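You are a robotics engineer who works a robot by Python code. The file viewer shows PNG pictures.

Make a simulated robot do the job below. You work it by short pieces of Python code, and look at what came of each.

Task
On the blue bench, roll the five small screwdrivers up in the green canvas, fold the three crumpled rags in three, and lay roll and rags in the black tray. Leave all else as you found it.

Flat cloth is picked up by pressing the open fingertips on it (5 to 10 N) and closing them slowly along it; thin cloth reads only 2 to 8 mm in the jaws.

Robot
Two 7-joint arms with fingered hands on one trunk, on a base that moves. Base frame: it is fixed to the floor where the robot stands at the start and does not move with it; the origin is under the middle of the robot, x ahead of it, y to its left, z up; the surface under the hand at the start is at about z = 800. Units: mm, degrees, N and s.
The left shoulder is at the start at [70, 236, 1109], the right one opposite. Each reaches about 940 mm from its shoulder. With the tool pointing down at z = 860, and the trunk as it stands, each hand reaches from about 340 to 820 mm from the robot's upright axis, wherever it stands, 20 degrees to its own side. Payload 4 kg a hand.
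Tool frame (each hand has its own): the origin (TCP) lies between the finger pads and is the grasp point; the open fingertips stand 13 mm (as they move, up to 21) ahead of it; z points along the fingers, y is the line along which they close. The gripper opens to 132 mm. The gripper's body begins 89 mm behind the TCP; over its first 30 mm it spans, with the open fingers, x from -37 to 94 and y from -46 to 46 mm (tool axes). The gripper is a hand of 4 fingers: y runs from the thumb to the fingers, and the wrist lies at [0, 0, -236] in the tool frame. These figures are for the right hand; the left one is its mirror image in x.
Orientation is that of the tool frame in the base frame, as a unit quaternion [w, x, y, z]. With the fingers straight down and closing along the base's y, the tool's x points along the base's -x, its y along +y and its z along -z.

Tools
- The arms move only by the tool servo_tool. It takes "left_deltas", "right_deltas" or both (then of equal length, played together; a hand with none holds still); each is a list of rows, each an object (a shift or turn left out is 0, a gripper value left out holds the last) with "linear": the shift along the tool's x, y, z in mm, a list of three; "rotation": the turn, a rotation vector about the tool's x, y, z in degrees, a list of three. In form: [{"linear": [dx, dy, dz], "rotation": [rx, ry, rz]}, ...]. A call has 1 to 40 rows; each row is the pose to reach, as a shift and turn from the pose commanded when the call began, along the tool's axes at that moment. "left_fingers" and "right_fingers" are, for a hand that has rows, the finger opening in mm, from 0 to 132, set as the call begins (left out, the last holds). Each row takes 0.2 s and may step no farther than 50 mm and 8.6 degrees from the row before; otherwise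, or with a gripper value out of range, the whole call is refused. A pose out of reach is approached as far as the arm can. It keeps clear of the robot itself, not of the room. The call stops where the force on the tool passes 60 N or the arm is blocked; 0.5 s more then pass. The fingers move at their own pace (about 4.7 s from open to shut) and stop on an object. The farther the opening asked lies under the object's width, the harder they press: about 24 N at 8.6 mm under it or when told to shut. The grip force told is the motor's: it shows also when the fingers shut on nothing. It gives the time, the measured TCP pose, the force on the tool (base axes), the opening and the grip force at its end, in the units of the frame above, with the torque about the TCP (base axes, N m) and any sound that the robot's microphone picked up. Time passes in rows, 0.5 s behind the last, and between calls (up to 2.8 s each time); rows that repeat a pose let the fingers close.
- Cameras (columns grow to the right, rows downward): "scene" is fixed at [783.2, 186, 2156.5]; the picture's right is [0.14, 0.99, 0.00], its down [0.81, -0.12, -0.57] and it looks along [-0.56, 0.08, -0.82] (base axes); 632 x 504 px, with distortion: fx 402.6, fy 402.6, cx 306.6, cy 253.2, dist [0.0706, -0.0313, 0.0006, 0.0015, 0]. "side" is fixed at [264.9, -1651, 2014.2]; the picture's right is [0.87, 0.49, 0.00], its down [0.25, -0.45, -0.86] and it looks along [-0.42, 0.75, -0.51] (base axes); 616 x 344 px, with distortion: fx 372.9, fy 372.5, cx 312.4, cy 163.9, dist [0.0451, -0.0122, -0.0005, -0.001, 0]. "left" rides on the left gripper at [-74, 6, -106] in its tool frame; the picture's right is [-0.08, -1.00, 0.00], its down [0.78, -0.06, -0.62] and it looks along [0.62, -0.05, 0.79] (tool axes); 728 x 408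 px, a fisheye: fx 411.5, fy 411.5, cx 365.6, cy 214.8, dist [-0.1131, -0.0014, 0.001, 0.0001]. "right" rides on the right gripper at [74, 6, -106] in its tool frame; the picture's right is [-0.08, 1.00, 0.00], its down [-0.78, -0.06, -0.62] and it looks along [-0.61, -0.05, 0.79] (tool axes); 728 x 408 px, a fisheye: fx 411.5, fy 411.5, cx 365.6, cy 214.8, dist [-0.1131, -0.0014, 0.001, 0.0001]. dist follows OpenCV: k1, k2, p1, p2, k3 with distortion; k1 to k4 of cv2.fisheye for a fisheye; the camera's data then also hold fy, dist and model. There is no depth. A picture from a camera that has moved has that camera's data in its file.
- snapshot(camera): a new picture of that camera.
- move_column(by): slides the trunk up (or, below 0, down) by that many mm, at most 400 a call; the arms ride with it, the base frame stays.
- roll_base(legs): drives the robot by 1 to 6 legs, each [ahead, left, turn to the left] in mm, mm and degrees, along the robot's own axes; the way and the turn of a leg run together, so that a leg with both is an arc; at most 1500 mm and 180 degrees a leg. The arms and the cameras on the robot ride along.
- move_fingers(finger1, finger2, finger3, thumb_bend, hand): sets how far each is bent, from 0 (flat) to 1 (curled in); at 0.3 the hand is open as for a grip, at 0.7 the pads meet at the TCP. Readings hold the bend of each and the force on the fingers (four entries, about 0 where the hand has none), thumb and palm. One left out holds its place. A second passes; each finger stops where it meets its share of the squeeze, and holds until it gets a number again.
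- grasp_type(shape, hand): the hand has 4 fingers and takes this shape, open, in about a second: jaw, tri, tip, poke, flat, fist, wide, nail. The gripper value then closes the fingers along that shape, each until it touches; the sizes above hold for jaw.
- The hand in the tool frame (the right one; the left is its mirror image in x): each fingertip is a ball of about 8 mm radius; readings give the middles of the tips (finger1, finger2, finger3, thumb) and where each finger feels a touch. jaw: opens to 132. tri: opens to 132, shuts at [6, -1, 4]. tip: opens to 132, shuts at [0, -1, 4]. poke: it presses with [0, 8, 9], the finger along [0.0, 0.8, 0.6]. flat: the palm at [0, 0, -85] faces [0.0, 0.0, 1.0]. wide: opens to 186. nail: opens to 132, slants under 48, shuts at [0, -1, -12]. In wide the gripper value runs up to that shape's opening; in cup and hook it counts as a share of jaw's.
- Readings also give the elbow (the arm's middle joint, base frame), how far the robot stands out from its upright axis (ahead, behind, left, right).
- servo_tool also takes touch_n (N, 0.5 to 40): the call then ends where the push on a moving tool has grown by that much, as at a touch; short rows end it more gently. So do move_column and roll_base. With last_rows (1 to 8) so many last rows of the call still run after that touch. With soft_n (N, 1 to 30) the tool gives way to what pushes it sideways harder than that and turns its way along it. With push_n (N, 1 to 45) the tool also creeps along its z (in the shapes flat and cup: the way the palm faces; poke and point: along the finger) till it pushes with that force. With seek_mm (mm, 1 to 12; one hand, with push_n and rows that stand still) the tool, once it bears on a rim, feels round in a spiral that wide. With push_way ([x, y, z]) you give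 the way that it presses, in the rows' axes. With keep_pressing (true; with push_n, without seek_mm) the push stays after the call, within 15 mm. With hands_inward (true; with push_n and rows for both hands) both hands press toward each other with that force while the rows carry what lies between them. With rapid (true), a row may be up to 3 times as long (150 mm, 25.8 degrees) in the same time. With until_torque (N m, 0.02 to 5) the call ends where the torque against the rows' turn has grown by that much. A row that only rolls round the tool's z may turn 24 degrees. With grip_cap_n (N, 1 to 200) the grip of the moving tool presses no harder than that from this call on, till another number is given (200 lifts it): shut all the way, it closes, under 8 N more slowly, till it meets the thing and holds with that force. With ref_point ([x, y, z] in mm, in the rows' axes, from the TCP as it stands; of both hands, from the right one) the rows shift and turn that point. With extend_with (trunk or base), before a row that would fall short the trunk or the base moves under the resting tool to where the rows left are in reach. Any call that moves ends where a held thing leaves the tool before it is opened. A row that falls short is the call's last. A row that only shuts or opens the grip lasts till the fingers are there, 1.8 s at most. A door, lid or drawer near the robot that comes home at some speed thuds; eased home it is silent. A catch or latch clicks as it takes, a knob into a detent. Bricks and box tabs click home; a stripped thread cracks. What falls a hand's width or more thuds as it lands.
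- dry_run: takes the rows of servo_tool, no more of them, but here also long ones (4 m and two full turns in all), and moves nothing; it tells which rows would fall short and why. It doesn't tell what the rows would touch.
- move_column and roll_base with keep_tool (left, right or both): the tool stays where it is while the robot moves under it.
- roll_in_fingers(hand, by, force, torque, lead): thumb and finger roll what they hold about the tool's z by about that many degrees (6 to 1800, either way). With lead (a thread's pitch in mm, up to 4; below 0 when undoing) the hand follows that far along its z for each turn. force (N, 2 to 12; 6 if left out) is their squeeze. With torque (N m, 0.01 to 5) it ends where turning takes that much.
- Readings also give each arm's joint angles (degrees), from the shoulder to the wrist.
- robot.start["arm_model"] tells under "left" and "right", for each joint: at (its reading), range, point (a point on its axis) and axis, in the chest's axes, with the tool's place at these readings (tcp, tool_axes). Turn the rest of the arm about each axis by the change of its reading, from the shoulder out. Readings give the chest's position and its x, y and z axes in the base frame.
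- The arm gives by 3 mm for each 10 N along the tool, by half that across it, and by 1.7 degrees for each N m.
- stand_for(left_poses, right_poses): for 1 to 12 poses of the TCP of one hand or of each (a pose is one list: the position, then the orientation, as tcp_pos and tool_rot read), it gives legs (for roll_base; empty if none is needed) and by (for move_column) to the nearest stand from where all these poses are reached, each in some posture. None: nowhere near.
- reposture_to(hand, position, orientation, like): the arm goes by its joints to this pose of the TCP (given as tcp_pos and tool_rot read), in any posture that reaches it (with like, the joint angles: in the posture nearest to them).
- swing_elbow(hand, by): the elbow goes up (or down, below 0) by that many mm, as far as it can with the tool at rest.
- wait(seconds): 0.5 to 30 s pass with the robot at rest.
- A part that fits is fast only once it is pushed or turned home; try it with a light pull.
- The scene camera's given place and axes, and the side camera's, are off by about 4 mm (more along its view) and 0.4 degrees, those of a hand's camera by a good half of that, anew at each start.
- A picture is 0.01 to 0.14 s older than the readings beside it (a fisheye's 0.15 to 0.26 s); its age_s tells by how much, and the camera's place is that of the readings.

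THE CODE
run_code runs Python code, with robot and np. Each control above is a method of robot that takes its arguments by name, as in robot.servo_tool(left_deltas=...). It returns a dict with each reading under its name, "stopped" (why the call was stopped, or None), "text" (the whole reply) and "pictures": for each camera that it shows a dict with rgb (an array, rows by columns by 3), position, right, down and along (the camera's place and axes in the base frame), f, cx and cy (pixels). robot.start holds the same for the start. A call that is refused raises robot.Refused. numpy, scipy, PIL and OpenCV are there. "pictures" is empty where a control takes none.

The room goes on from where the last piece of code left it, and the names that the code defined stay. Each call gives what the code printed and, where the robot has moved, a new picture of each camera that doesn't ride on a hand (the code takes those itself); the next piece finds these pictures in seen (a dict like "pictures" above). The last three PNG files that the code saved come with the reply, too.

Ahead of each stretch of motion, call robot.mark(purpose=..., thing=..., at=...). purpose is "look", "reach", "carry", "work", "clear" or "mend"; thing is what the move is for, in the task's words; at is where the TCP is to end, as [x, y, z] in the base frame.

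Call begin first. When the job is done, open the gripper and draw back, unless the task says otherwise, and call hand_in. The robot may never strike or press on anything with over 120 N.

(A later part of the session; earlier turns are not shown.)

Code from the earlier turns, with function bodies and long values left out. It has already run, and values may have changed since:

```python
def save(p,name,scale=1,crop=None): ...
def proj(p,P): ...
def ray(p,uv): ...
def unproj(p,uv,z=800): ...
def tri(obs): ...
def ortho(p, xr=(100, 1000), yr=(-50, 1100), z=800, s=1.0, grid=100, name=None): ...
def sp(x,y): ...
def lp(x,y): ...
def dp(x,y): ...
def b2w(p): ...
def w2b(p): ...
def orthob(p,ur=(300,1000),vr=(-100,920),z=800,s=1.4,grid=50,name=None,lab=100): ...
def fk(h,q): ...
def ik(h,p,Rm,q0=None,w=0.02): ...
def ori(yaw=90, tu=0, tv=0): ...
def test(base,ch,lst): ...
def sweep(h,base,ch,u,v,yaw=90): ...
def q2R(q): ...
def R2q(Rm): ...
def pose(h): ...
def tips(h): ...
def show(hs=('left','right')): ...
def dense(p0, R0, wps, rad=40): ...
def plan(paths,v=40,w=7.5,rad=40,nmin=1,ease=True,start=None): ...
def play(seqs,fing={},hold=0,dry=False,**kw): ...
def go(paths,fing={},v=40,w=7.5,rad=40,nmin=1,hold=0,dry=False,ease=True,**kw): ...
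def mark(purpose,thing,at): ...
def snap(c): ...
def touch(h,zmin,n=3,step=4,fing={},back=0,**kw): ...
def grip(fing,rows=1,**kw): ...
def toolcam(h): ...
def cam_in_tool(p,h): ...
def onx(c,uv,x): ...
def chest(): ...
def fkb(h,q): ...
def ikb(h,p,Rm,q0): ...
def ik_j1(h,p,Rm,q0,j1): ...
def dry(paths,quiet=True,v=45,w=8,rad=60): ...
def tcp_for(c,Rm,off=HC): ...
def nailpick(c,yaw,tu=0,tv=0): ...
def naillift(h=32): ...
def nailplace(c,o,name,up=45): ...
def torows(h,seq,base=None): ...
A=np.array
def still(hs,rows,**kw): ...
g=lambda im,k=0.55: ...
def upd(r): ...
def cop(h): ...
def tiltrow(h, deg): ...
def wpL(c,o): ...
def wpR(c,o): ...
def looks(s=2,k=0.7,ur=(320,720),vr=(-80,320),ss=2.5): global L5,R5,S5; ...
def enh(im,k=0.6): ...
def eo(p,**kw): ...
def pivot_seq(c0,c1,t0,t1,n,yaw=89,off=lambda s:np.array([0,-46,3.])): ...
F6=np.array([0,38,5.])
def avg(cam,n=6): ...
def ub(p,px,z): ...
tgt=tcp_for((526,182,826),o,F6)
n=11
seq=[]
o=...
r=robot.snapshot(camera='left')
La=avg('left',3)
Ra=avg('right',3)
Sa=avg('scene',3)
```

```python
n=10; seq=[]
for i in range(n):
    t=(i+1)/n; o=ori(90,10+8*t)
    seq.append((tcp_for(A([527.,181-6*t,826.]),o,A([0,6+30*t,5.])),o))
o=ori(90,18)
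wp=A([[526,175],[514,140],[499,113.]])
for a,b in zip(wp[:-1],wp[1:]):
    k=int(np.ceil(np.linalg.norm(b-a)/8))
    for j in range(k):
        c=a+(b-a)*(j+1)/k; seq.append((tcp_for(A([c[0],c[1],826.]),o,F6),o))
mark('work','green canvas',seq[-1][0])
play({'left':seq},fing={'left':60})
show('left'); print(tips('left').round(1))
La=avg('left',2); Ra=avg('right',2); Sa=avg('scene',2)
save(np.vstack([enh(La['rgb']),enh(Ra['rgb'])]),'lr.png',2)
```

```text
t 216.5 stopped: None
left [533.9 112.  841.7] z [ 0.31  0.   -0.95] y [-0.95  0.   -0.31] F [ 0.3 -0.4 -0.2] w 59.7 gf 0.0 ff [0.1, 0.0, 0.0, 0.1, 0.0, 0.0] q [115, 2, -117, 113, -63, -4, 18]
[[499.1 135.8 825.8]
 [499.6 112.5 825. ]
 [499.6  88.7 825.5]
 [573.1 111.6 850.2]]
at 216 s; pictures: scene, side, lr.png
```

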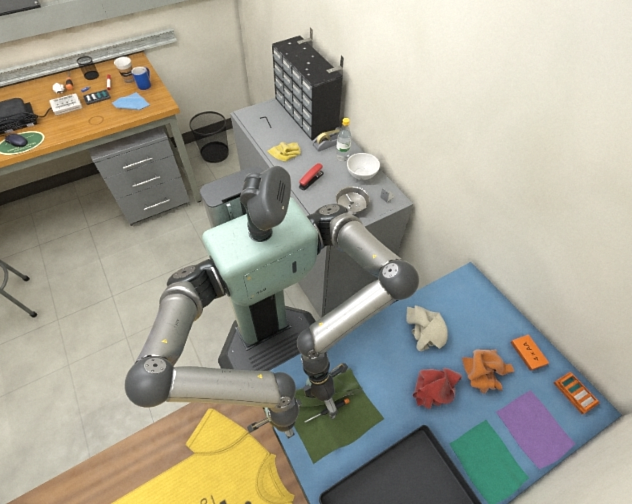

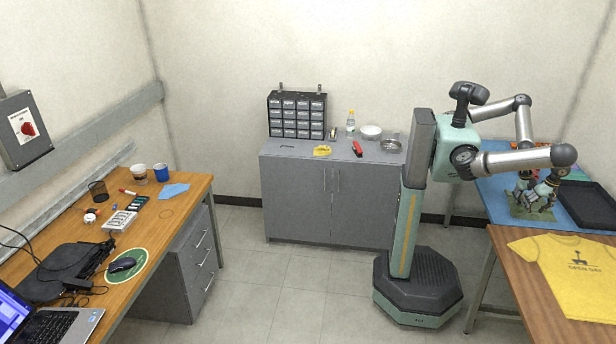

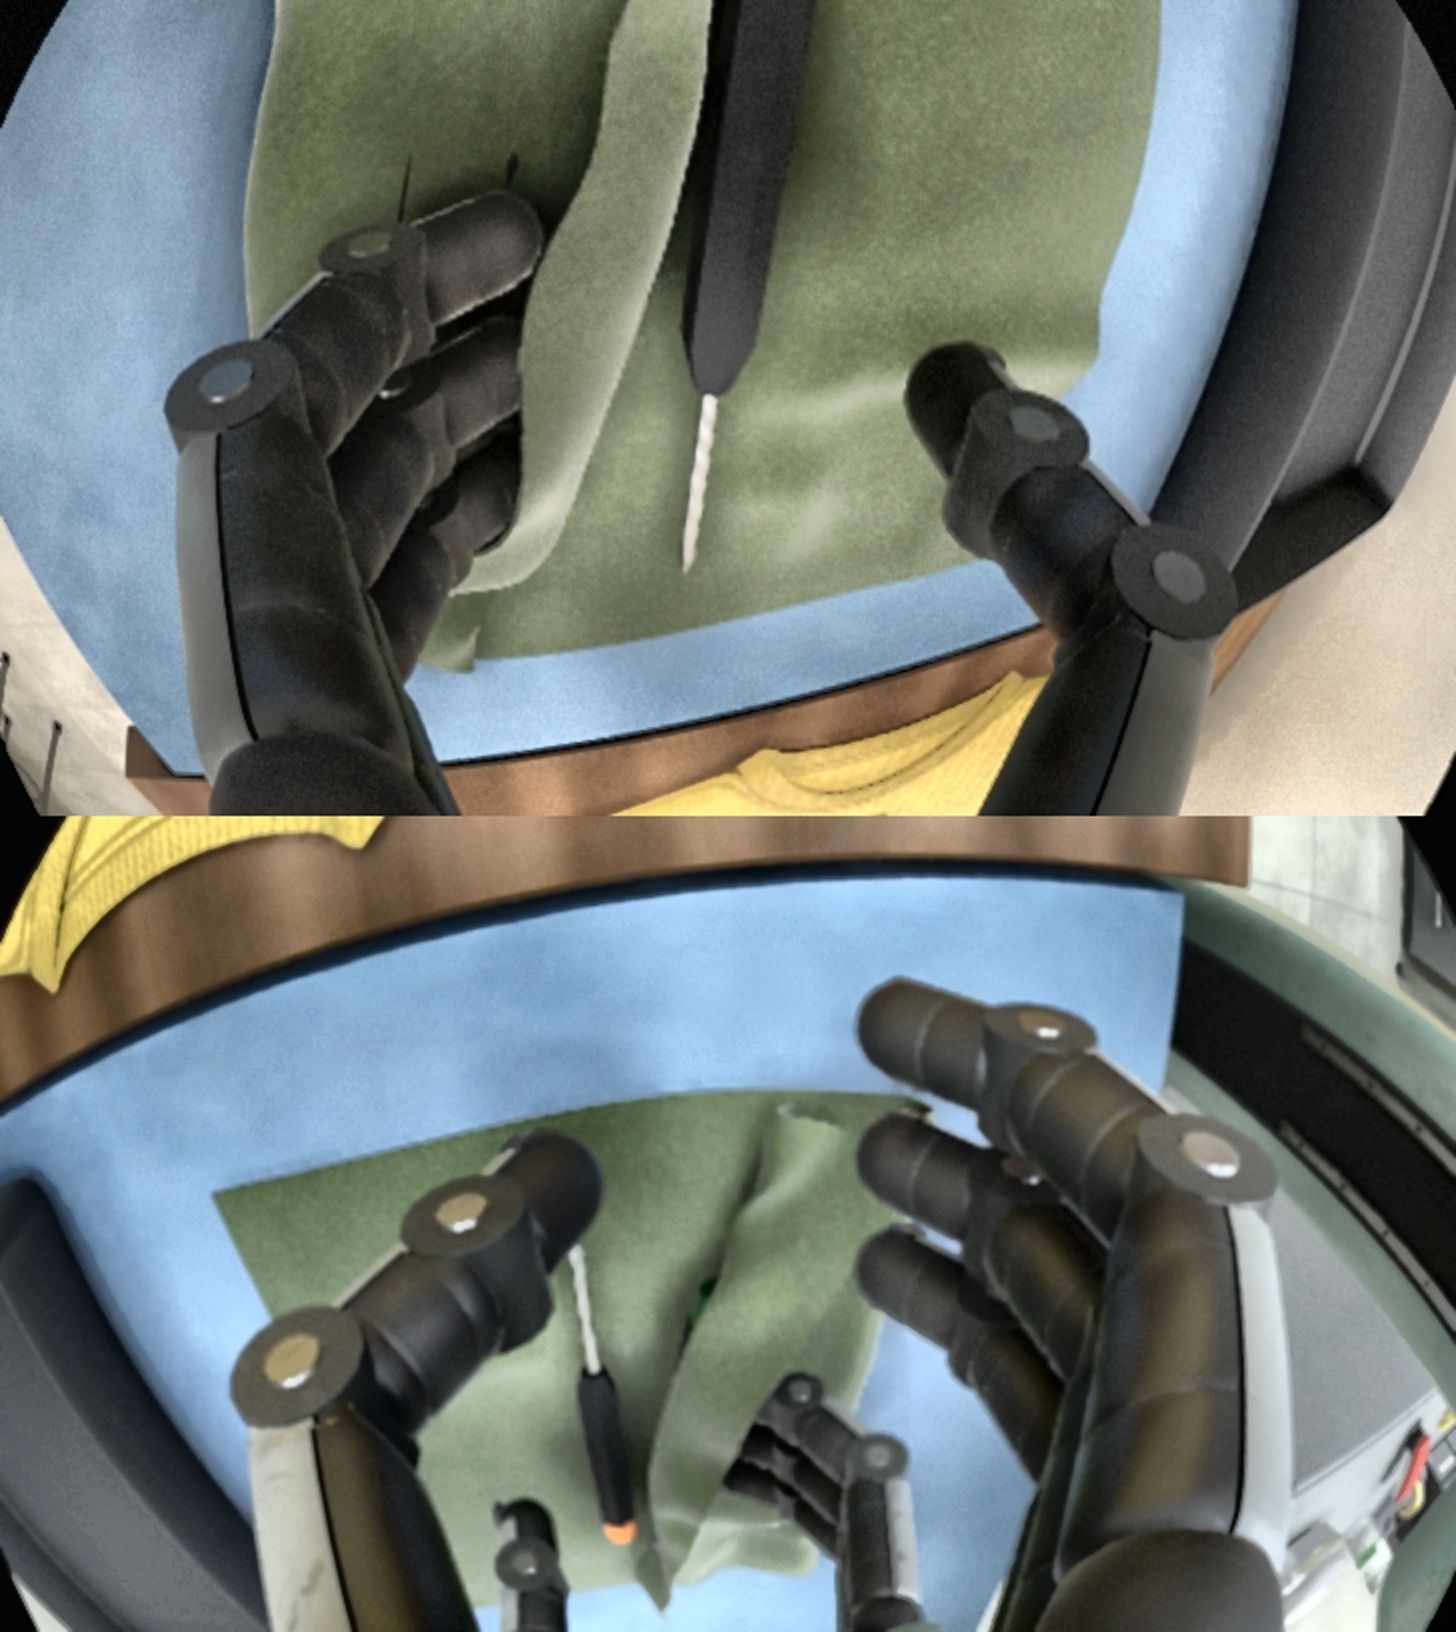

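```python
Ra=avg('right',8); Sa=avg('scene',8)
save(np.hstack([eo(Ra,ur=(400,580),vr=(-30,170),z=808,s=4,grid=20),eo(Sa,ur=(400,580),vr=(-30,170),z=810,s=4,grid=20)]),'a.png')
save(enh(Ra['rgb'][125:340,320:480]),'b.png',6)
```

```text
at 216 s; pictures: a.png, b.png
```

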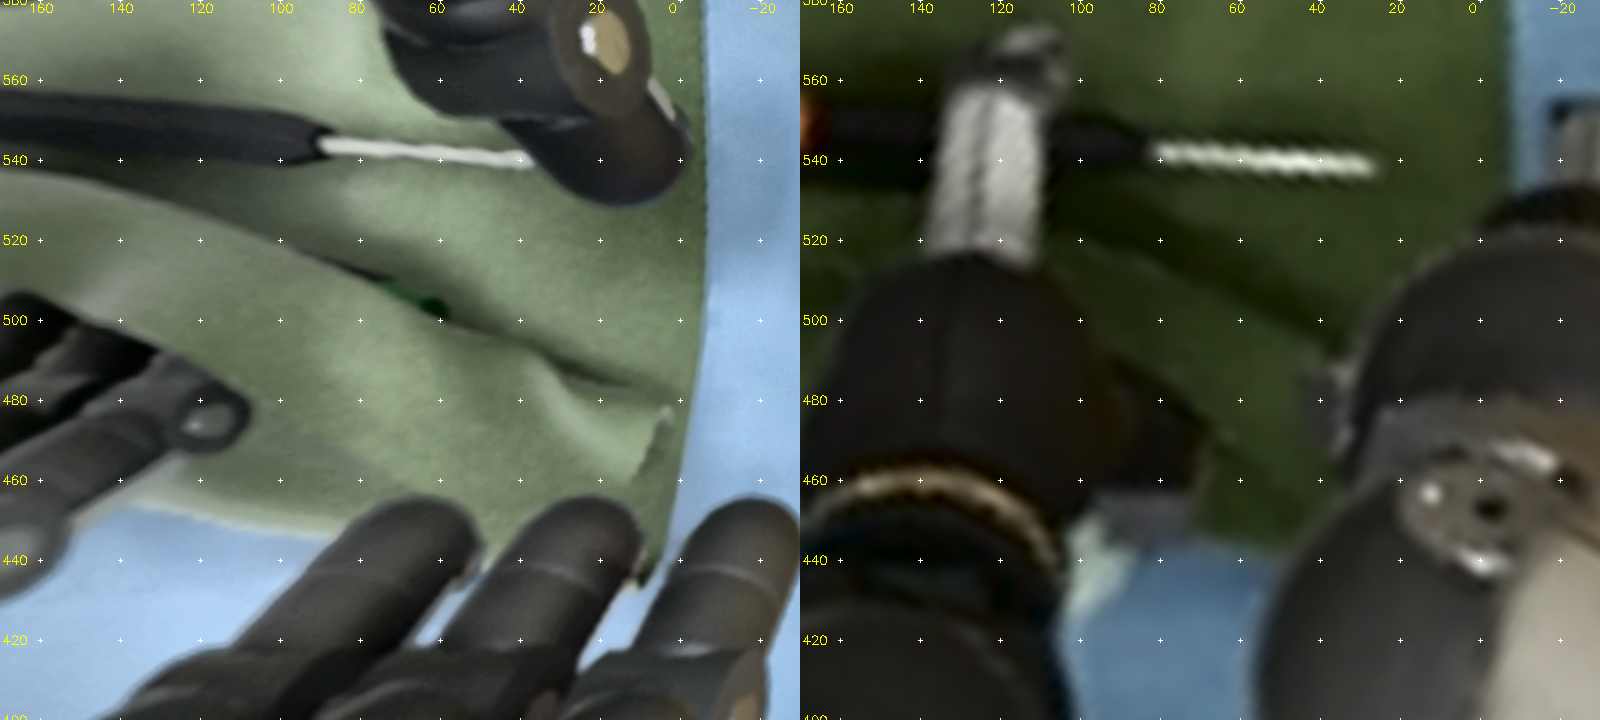

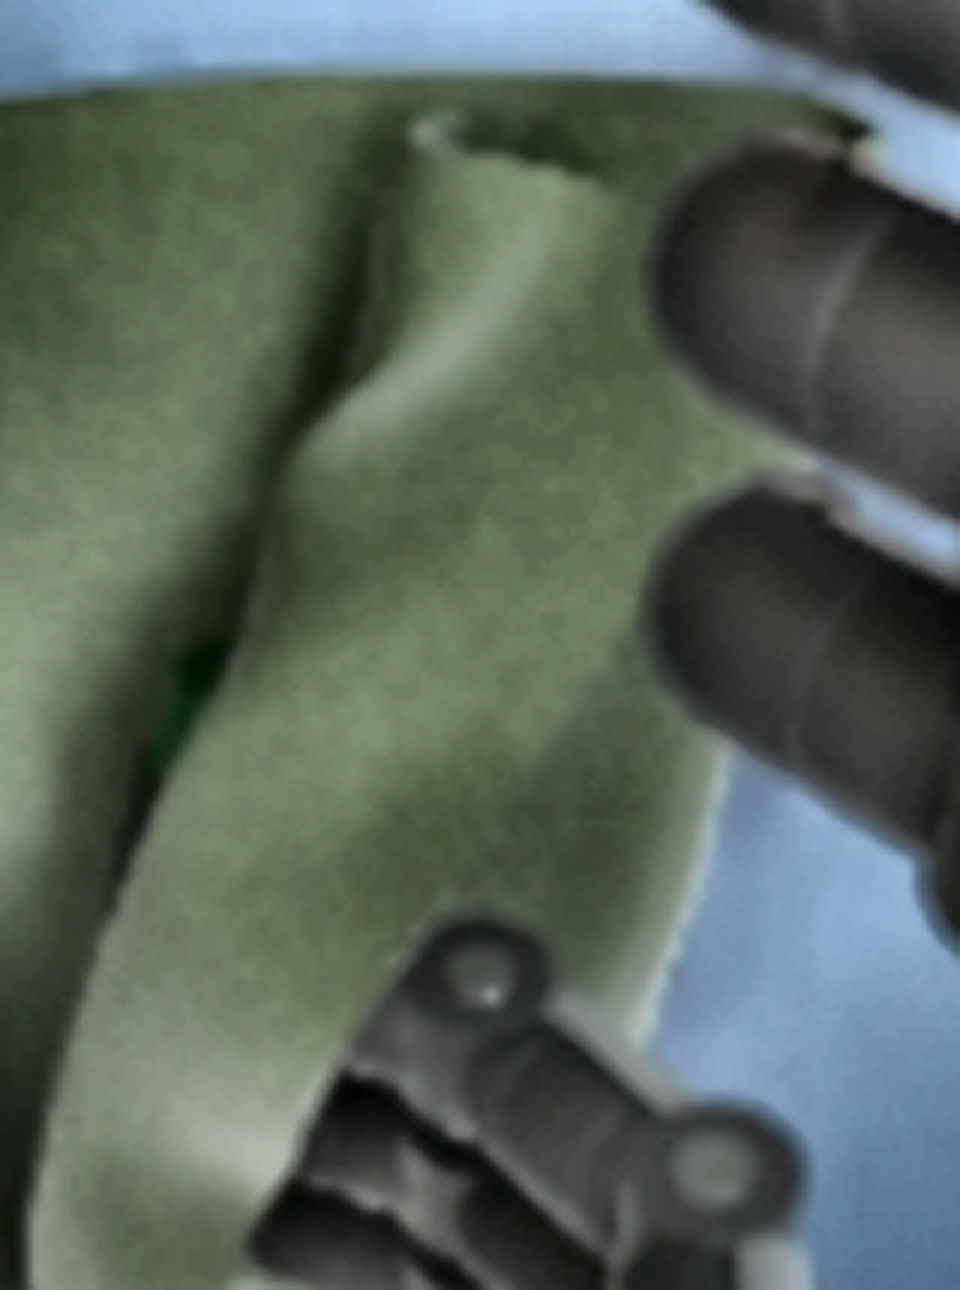

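```python
o=ori(90,18)
tgt=tcp_for((464,62,826.5),o,F6)
mark('work','green canvas',tgt)
pr,Rr=pose('right')
go({'left':[(tcp_for((480,88,826),o,F6),o),(tgt,o)],'right':[(pr+[0,-35,0],Rr),(pr+[-10,-60,0],ori(90,-6))]},v=8,rad=15)
show(); print(tips('left').round(1))
La=avg('left',2); Ra=avg('right',2); Sa=avg('scene',2)
save(np.vstack([enh(La['rgb']),enh(Ra['rgb'])]),'lr.png',2)
```

```text
t 219.5 stopped: None
left [498.8  62.7 843. ] z [ 0.31  0.   -0.95] y [-0.95  0.   -0.31] F [ 0.4  0.2 -0.6] w 59.7 gf 0.0 ff [0.0, 0.0, 0.0, 0.0, 0.0, 0.1] q [114, -6, -113, 111, -66, -2, 25]
right [493.8 -89.9 894.8] z [-0.1   0.   -0.99] y [-0.99 -0.    0.1 ] F [-0.  -0.1 -1. ] w 39.1 gf 0.0 ff [0.1, 0.0, 0.0, 0.0, 0.1, 0.0] q [128, 40, -128, 121, -67, 24, -16]
[[464.   86.5 827.1]
 [464.5  63.2 826.3]
 [464.4  39.4 826.8]
 [538.   62.2 851.5]]
at 220 s; pictures: scene, side, lr.png
```

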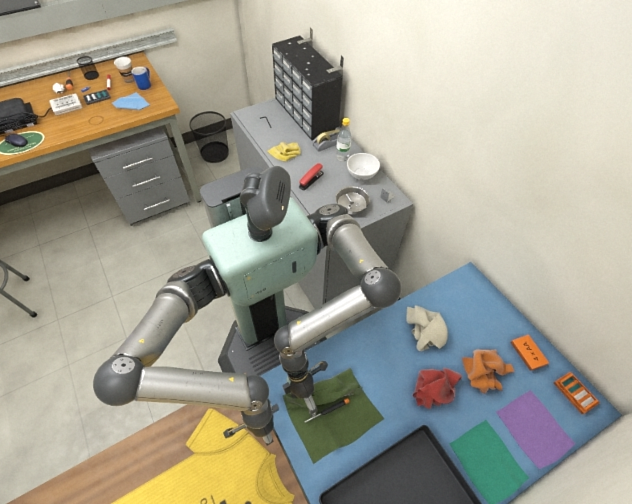

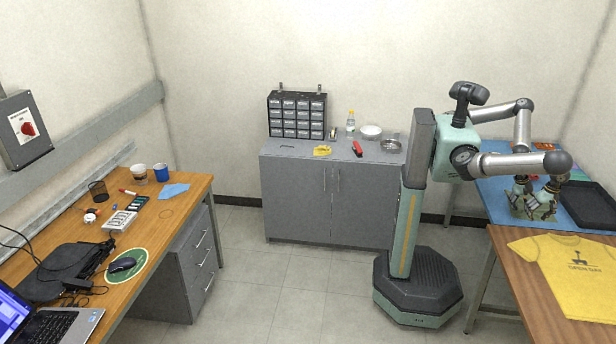

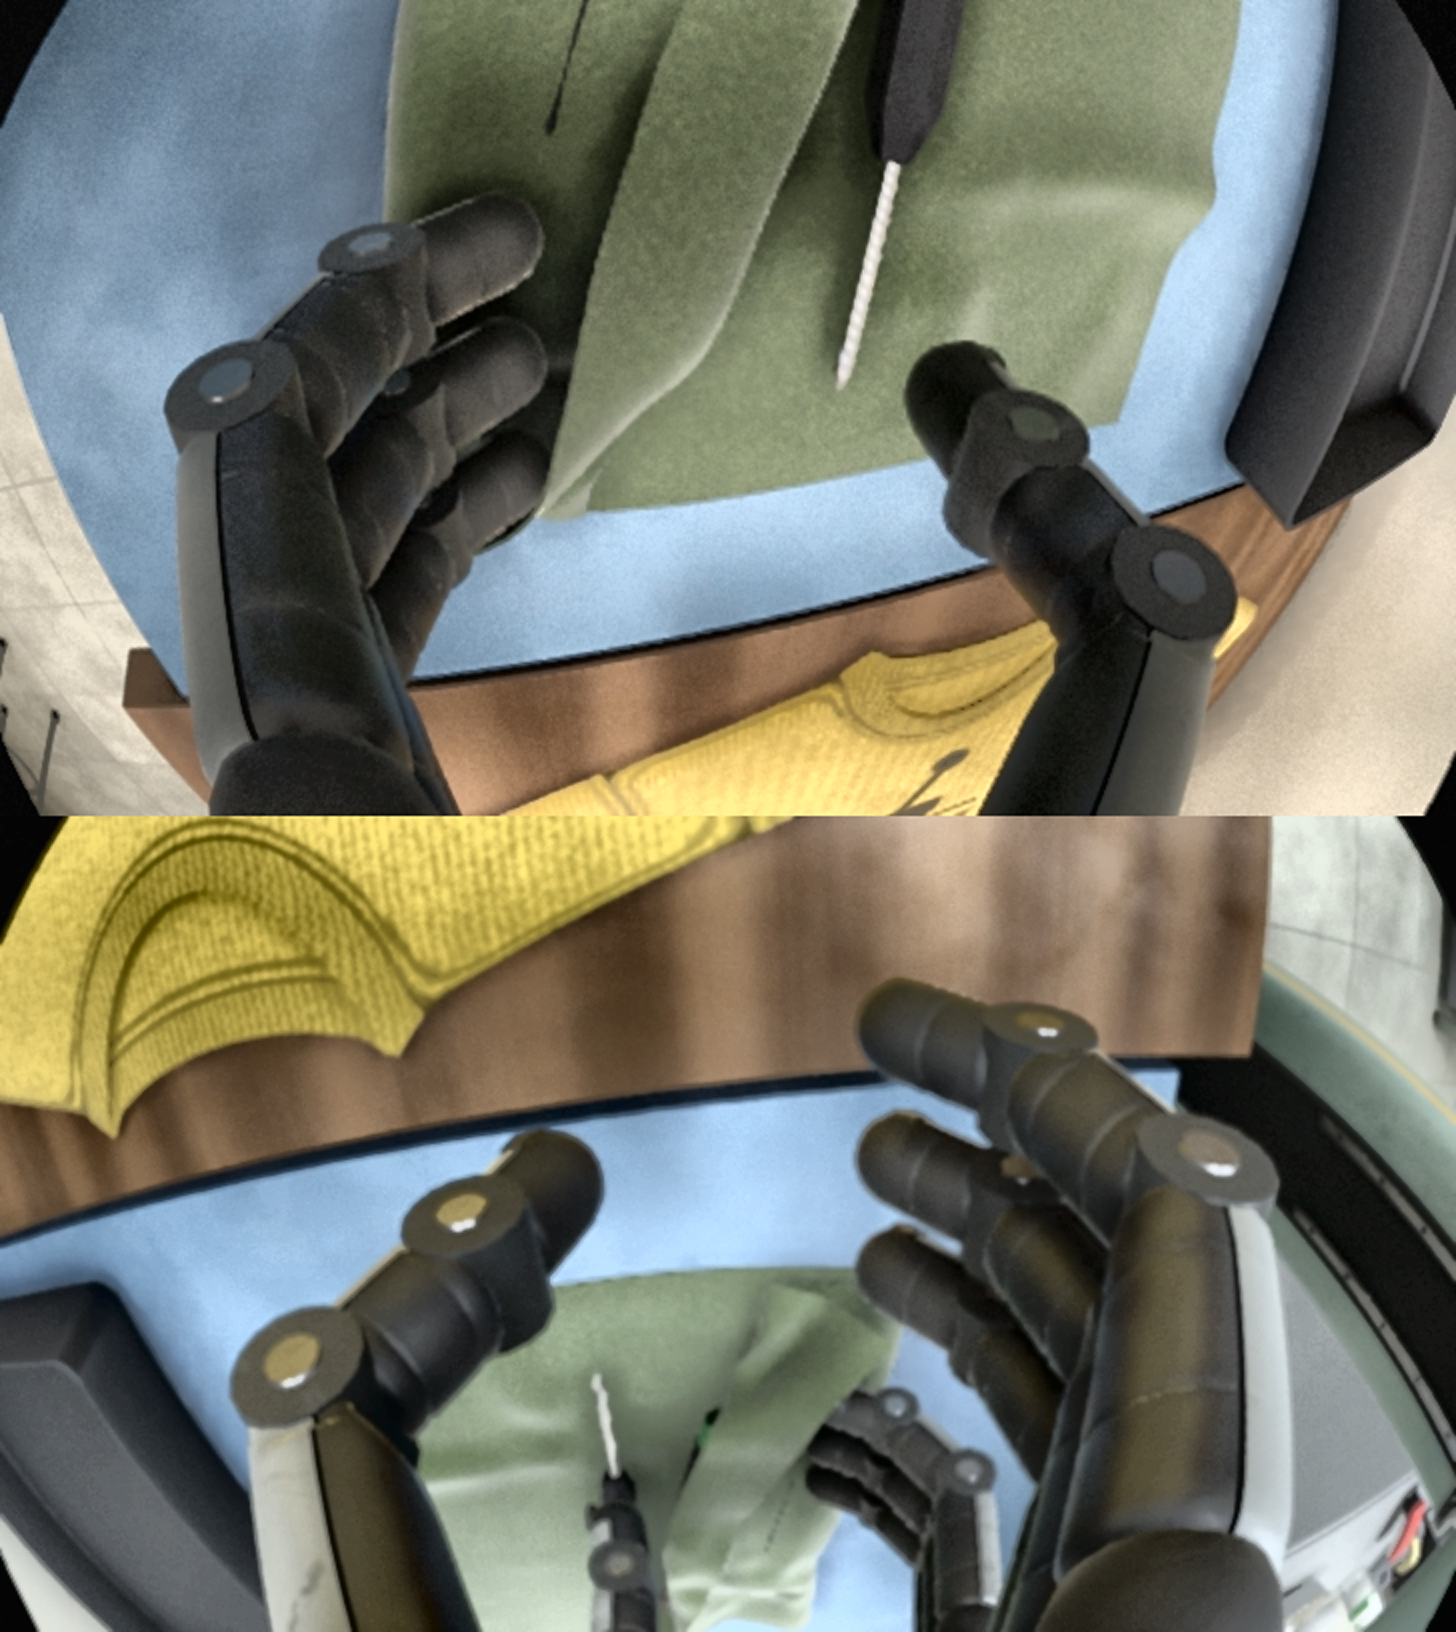

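```python
o=ori(90,18)
path=[(474,60,829),(484,58,837),(499,57,840),(515,57,835),(526,57,825)]
wp=[(tcp_for(c,o,F6),o) for c in path]
mark('work','green canvas',wp[-1][0])
go({'left':wp},v=8,rad=10)
show('left'); print(tips('left').round(1))
La=avg('left',2); Ra=avg('right',2); Sa=avg('scene',2)
save(np.vstack([enh(La['rgb']),enh(Ra['rgb'])]),'lr.png',2)
save(eo(Sa,ur=(380,680),vr=(-30,280),z=810,s=3,grid=20),'a.png')
```

```text
t 222.0 stopped: None
left [560.3  57.2 842. ] z [ 0.31 -0.   -0.95] y [-0.95 -0.01 -0.31] F [-0.1 -0.3 -0.4] w 59.7 gf 0.2 ff [0.1, 0.0, 0.0, 0.0, 0.1, 0.0] q [114, -5, -116, 101, -63, 0, 15]
[[525.3  80.5 825.7]
 [526.1  57.2 825.2]
 [526.3  33.4 826. ]
 [599.5  57.4 850.6]]
at 222 s; pictures: scene, side, lr.png, a.png
```

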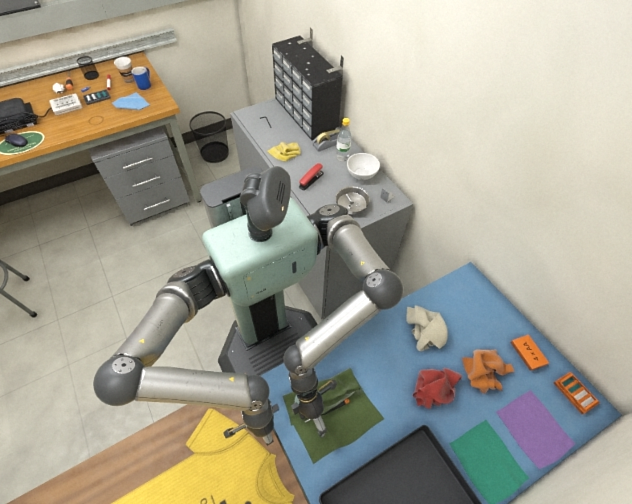

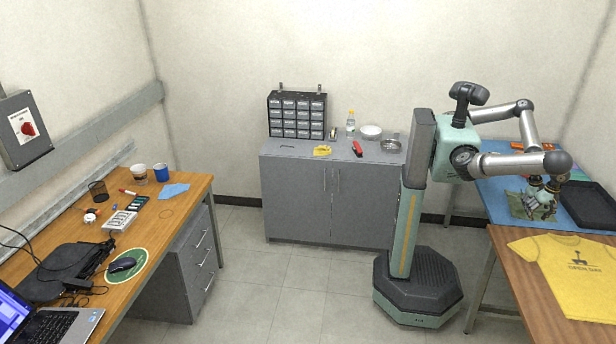

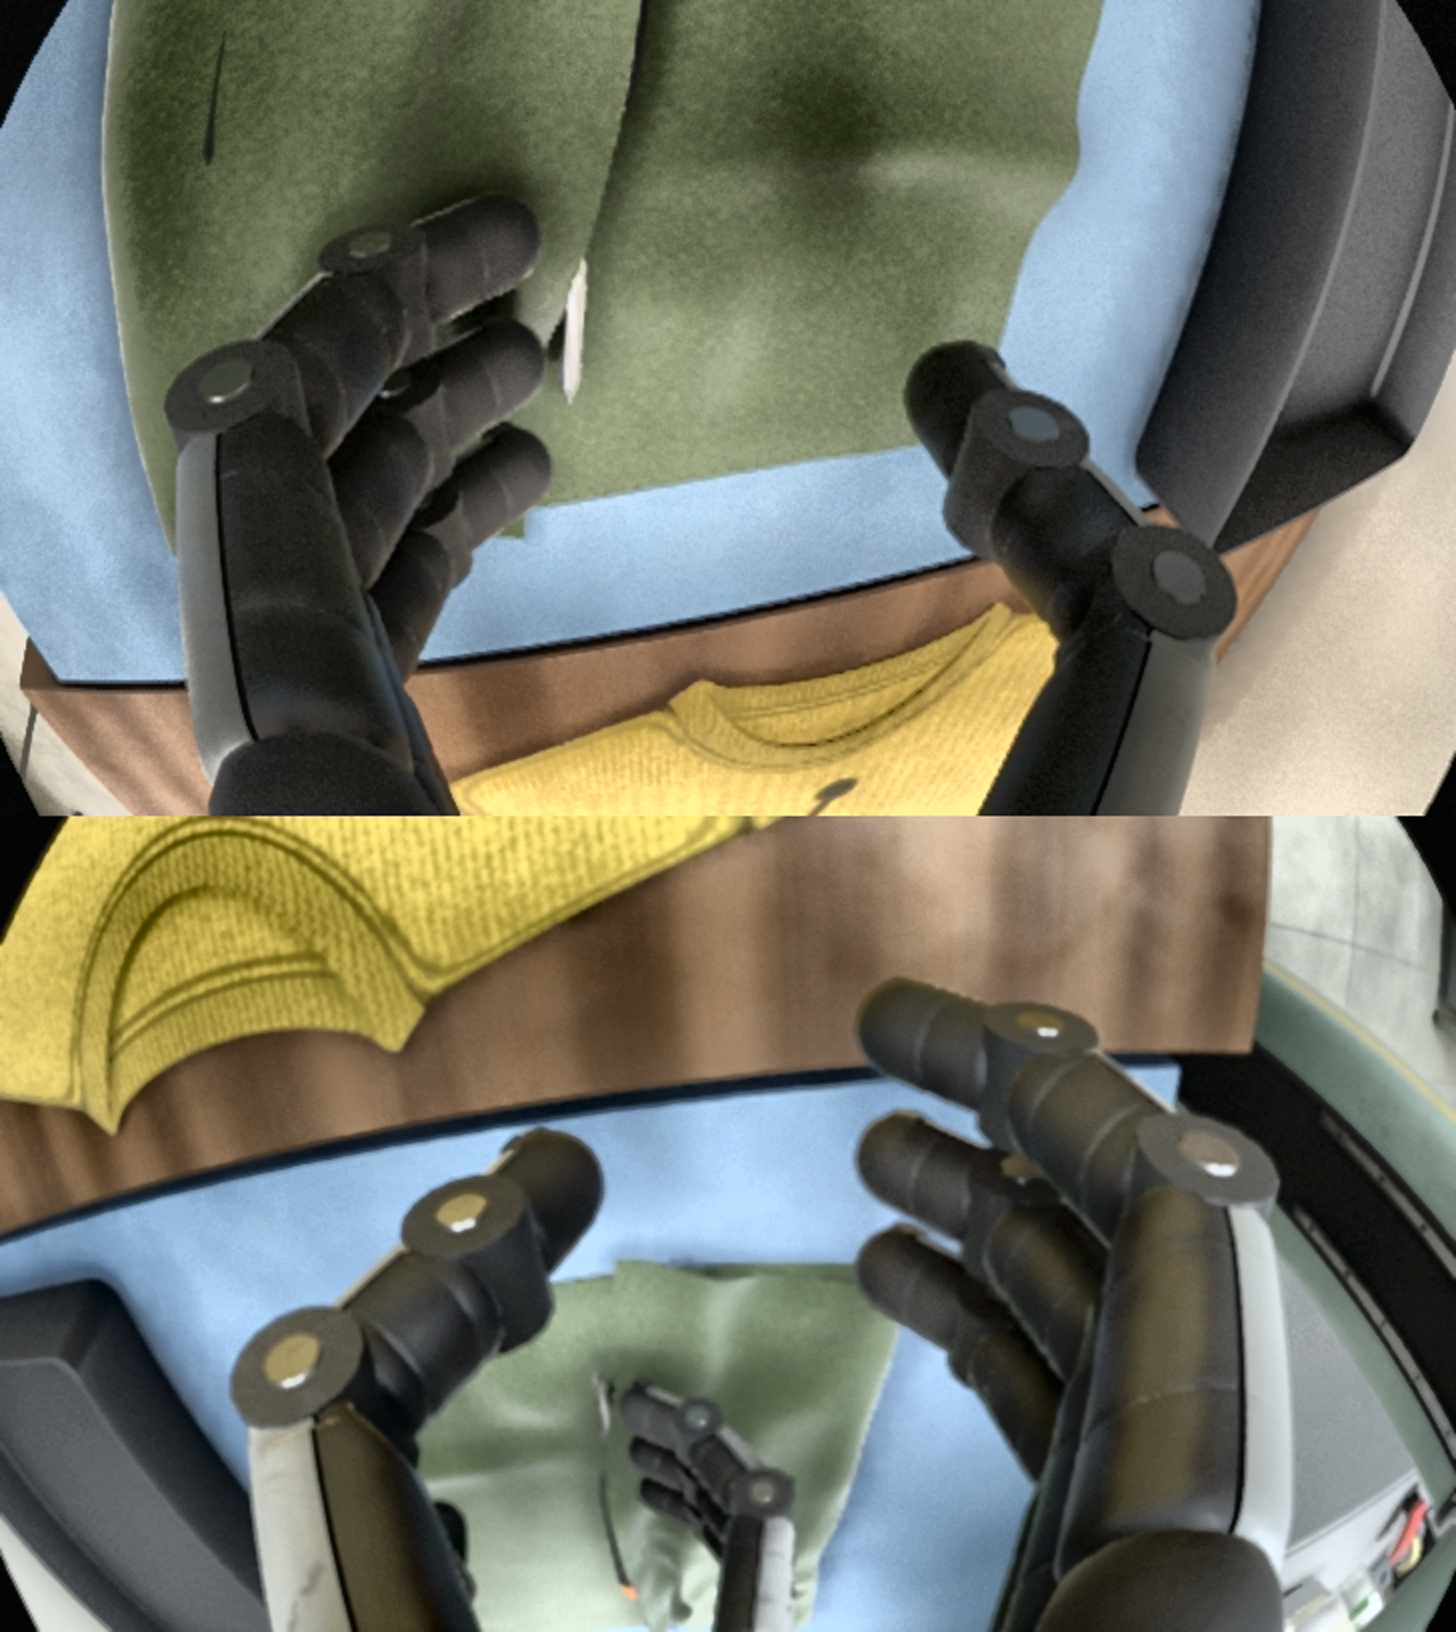

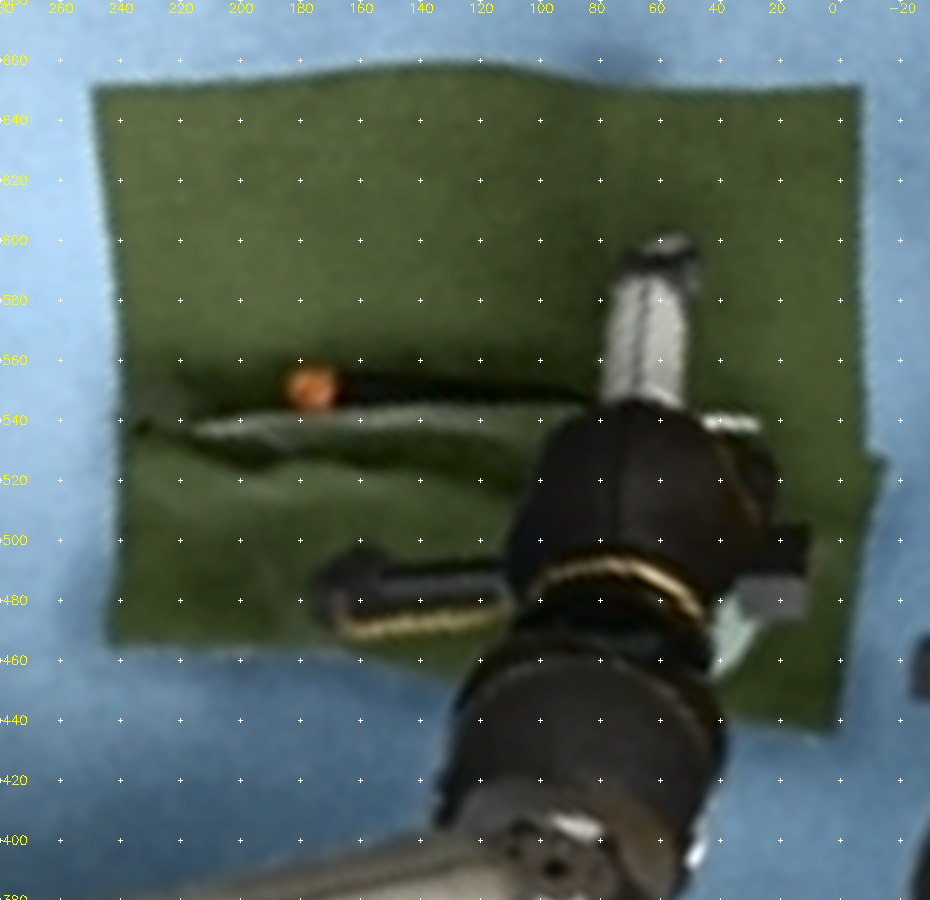

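```python
o=ori(90,18)
path=[(527,70,829),(531,130,829),(535,175,828),(545,200,826)]
wp=[(tcp_for(c,o,F6),o) for c in path]
mark('work','green canvas',wp[-1][0])
pr,Rr=pose('right')
go({'left':wp,'right':[(pr+[0,5,0],Rr),(pr+[0,25,0],Rr),(pr+[0,50,0],Rr),(A([494,-30,895.]),ori(90,-8))]},v=14,rad=15)
show('left'); print(tips('left').round(1))
La=avg('left',2); Ra=avg('right',2); Sa=avg('scene',2)
save(np.vstack([enh(La['rgb']),enh(Ra['rgb'])]),'lr.png',2)
save(eo(Sa,ur=(380,680),vr=(-30,280),z=810,s=3,grid=20),'a.png')
```

```text
t 224.8 stopped: None
left [580.3 200.4 843.2] z [ 0.31 -0.01 -0.95] y [-0.95 -0.   -0.31] F [ 0.3 -0.4 -0.2] w 59.7 gf 0.2 ff [0.0, 0.0, 0.0, 0.1, 0.1, 0.1] q [116, 17, -123, 115, -59, -5, 4]
[[545.4 224.1 827. ]
 [546.  200.8 826.4]
 [545.9 177.  827.2]
 [619.4 200.1 851.8]]
at 225 s; pictures: scene, side, lr.png, a.png
```

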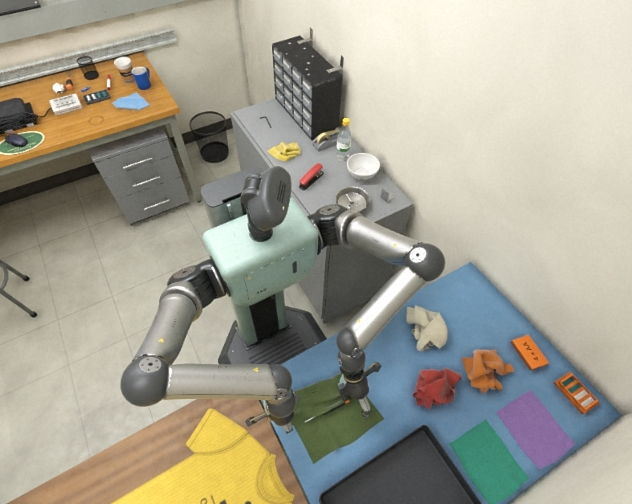

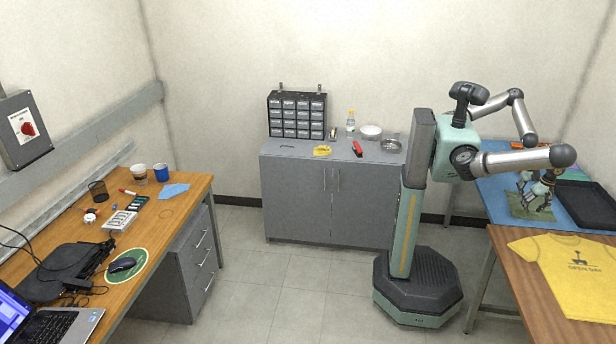

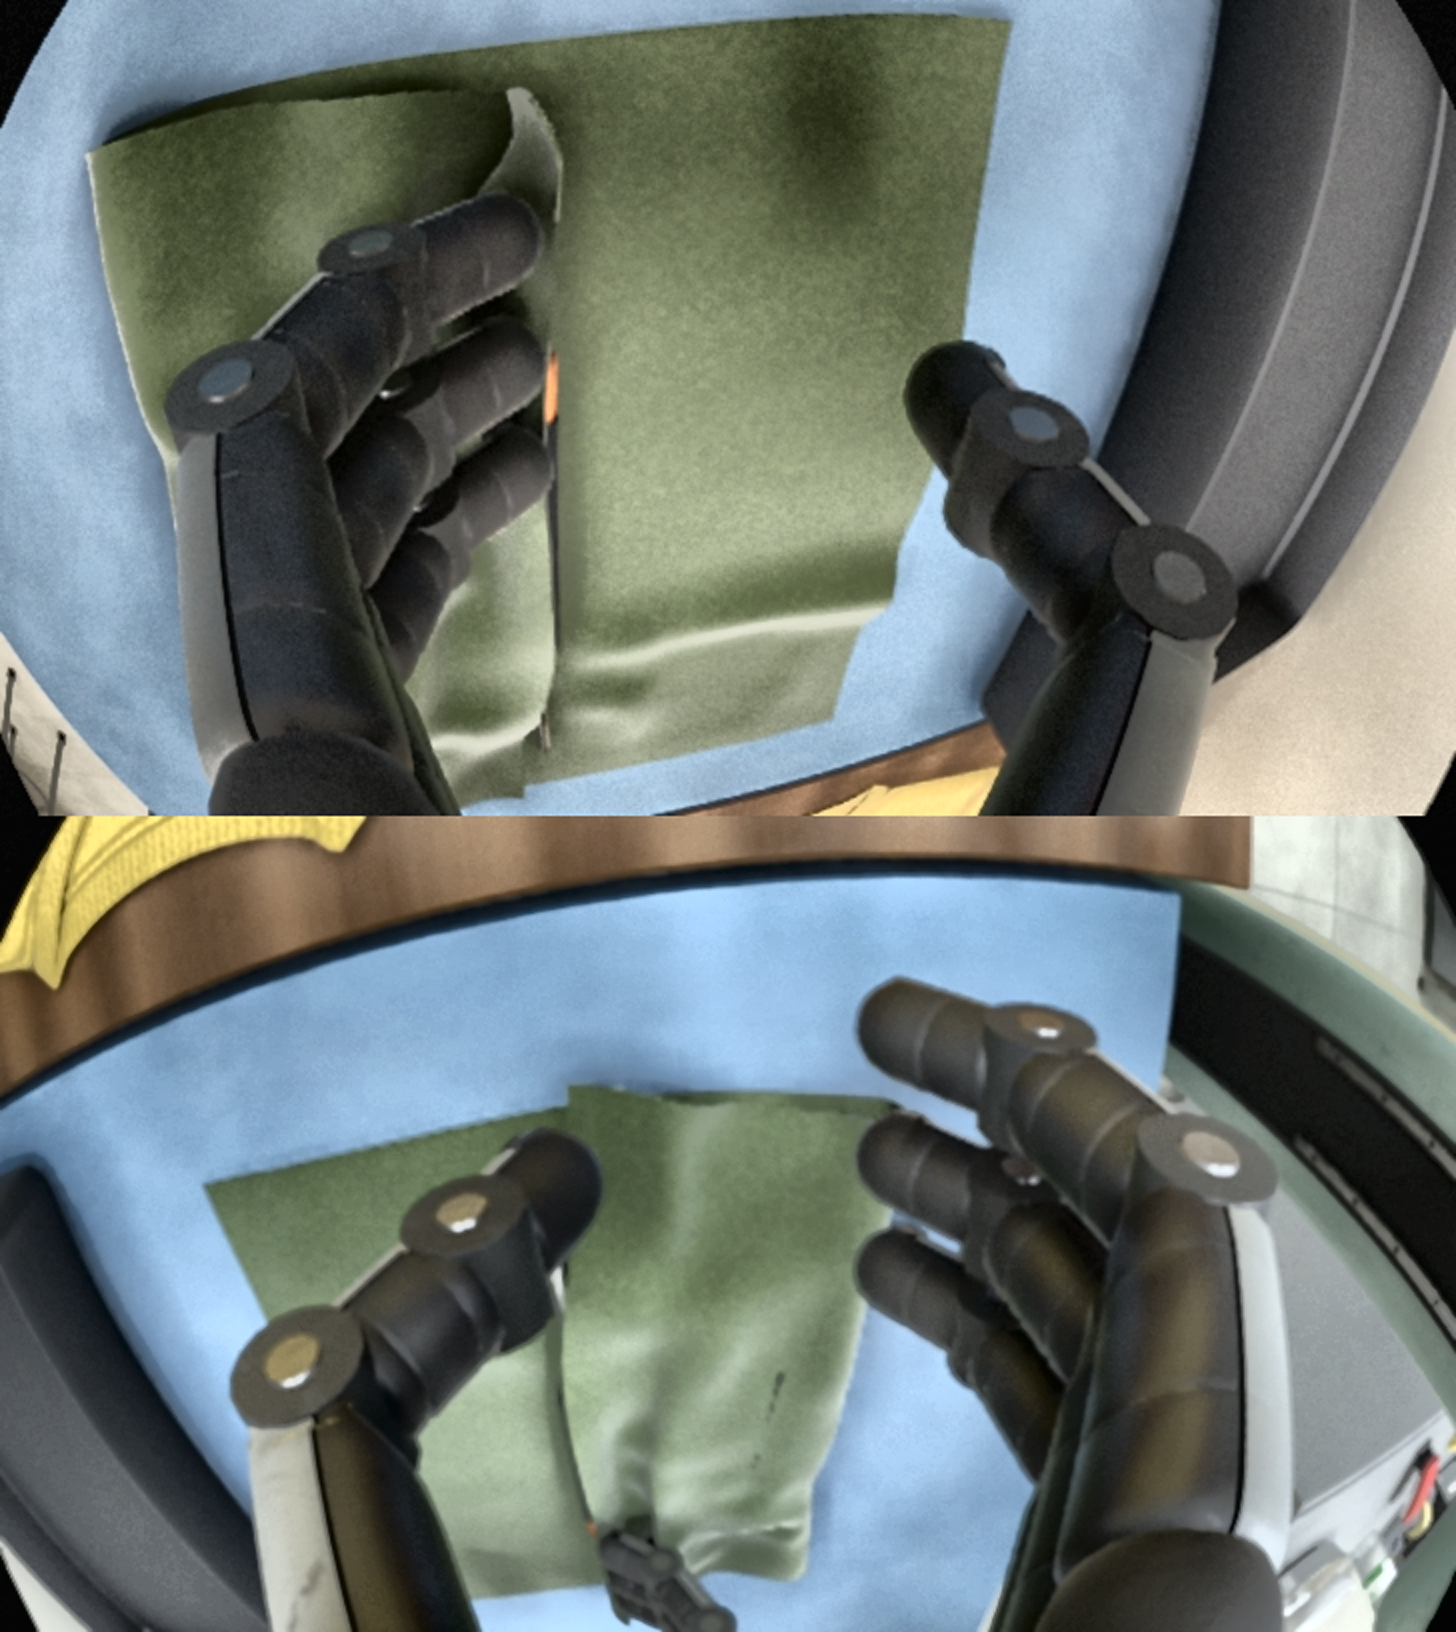

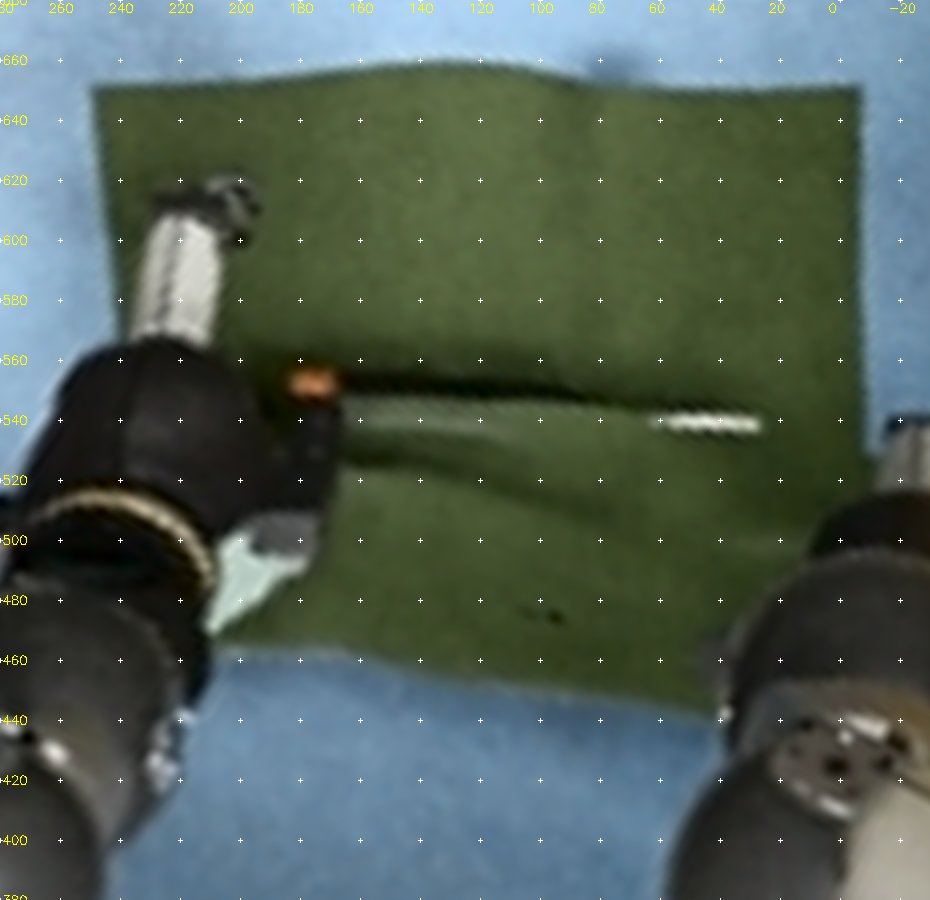

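```python
o=ori(90,18)
tgt=tcp_for((515,148,828),o,F6)
mark('work','green canvas',tgt)
go({'left':[(tcp_for((538,185,835),o,F6),o),(tcp_for((518,152,834),o,F6),o),(tgt,o)]},v=16,rad=15)
p,Rm=pose('left')
touch('left',p[2]-7,n=2.5,step=1.5)
show('left'); print(tips('left').round(1)); print(cop('left'))
La=avg('left',2); Ra=avg('right',2); Sa=avg('scene',2)
save(np.vstack([enh(La['rgb']),enh(Ra['rgb'])]),'lr.png',2)
```

```text
STOP: stopped in row 5 (left hand): the force on the tool changed by as much as was asked; the commanded pose now lies on the row's line, as far along as the tool got
t 227.8 stopped: stopped in row 5 (left hand): the force on the tool changed by as much as was asked; the commanded pose now lies on the row's line, as far along as the tool got
left [549.2 147.6 840.2] z [ 0.3   0.01 -0.95] y [-0.95  0.   -0.3 ] F [ 0.7 -0.1  1.2] w 59.7 gf 0.1 ff [0.1, 0.0, 0.0, 0.1, 0.0, 0.0] q [116, 8, -120, 115, -61, -4, 13]
[[514.3 171.4 824.5]
 [514.8 148.1 823.7]
 [514.8 124.3 824.1]
 [588.5 147.2 848.5]]
(array([ 0.7, -0.1,  1.2]), array([0.013, 0.145, 0.   ]), array([-121.,   11.]))
at 228 s; pictures: scene, side, lr.png
```

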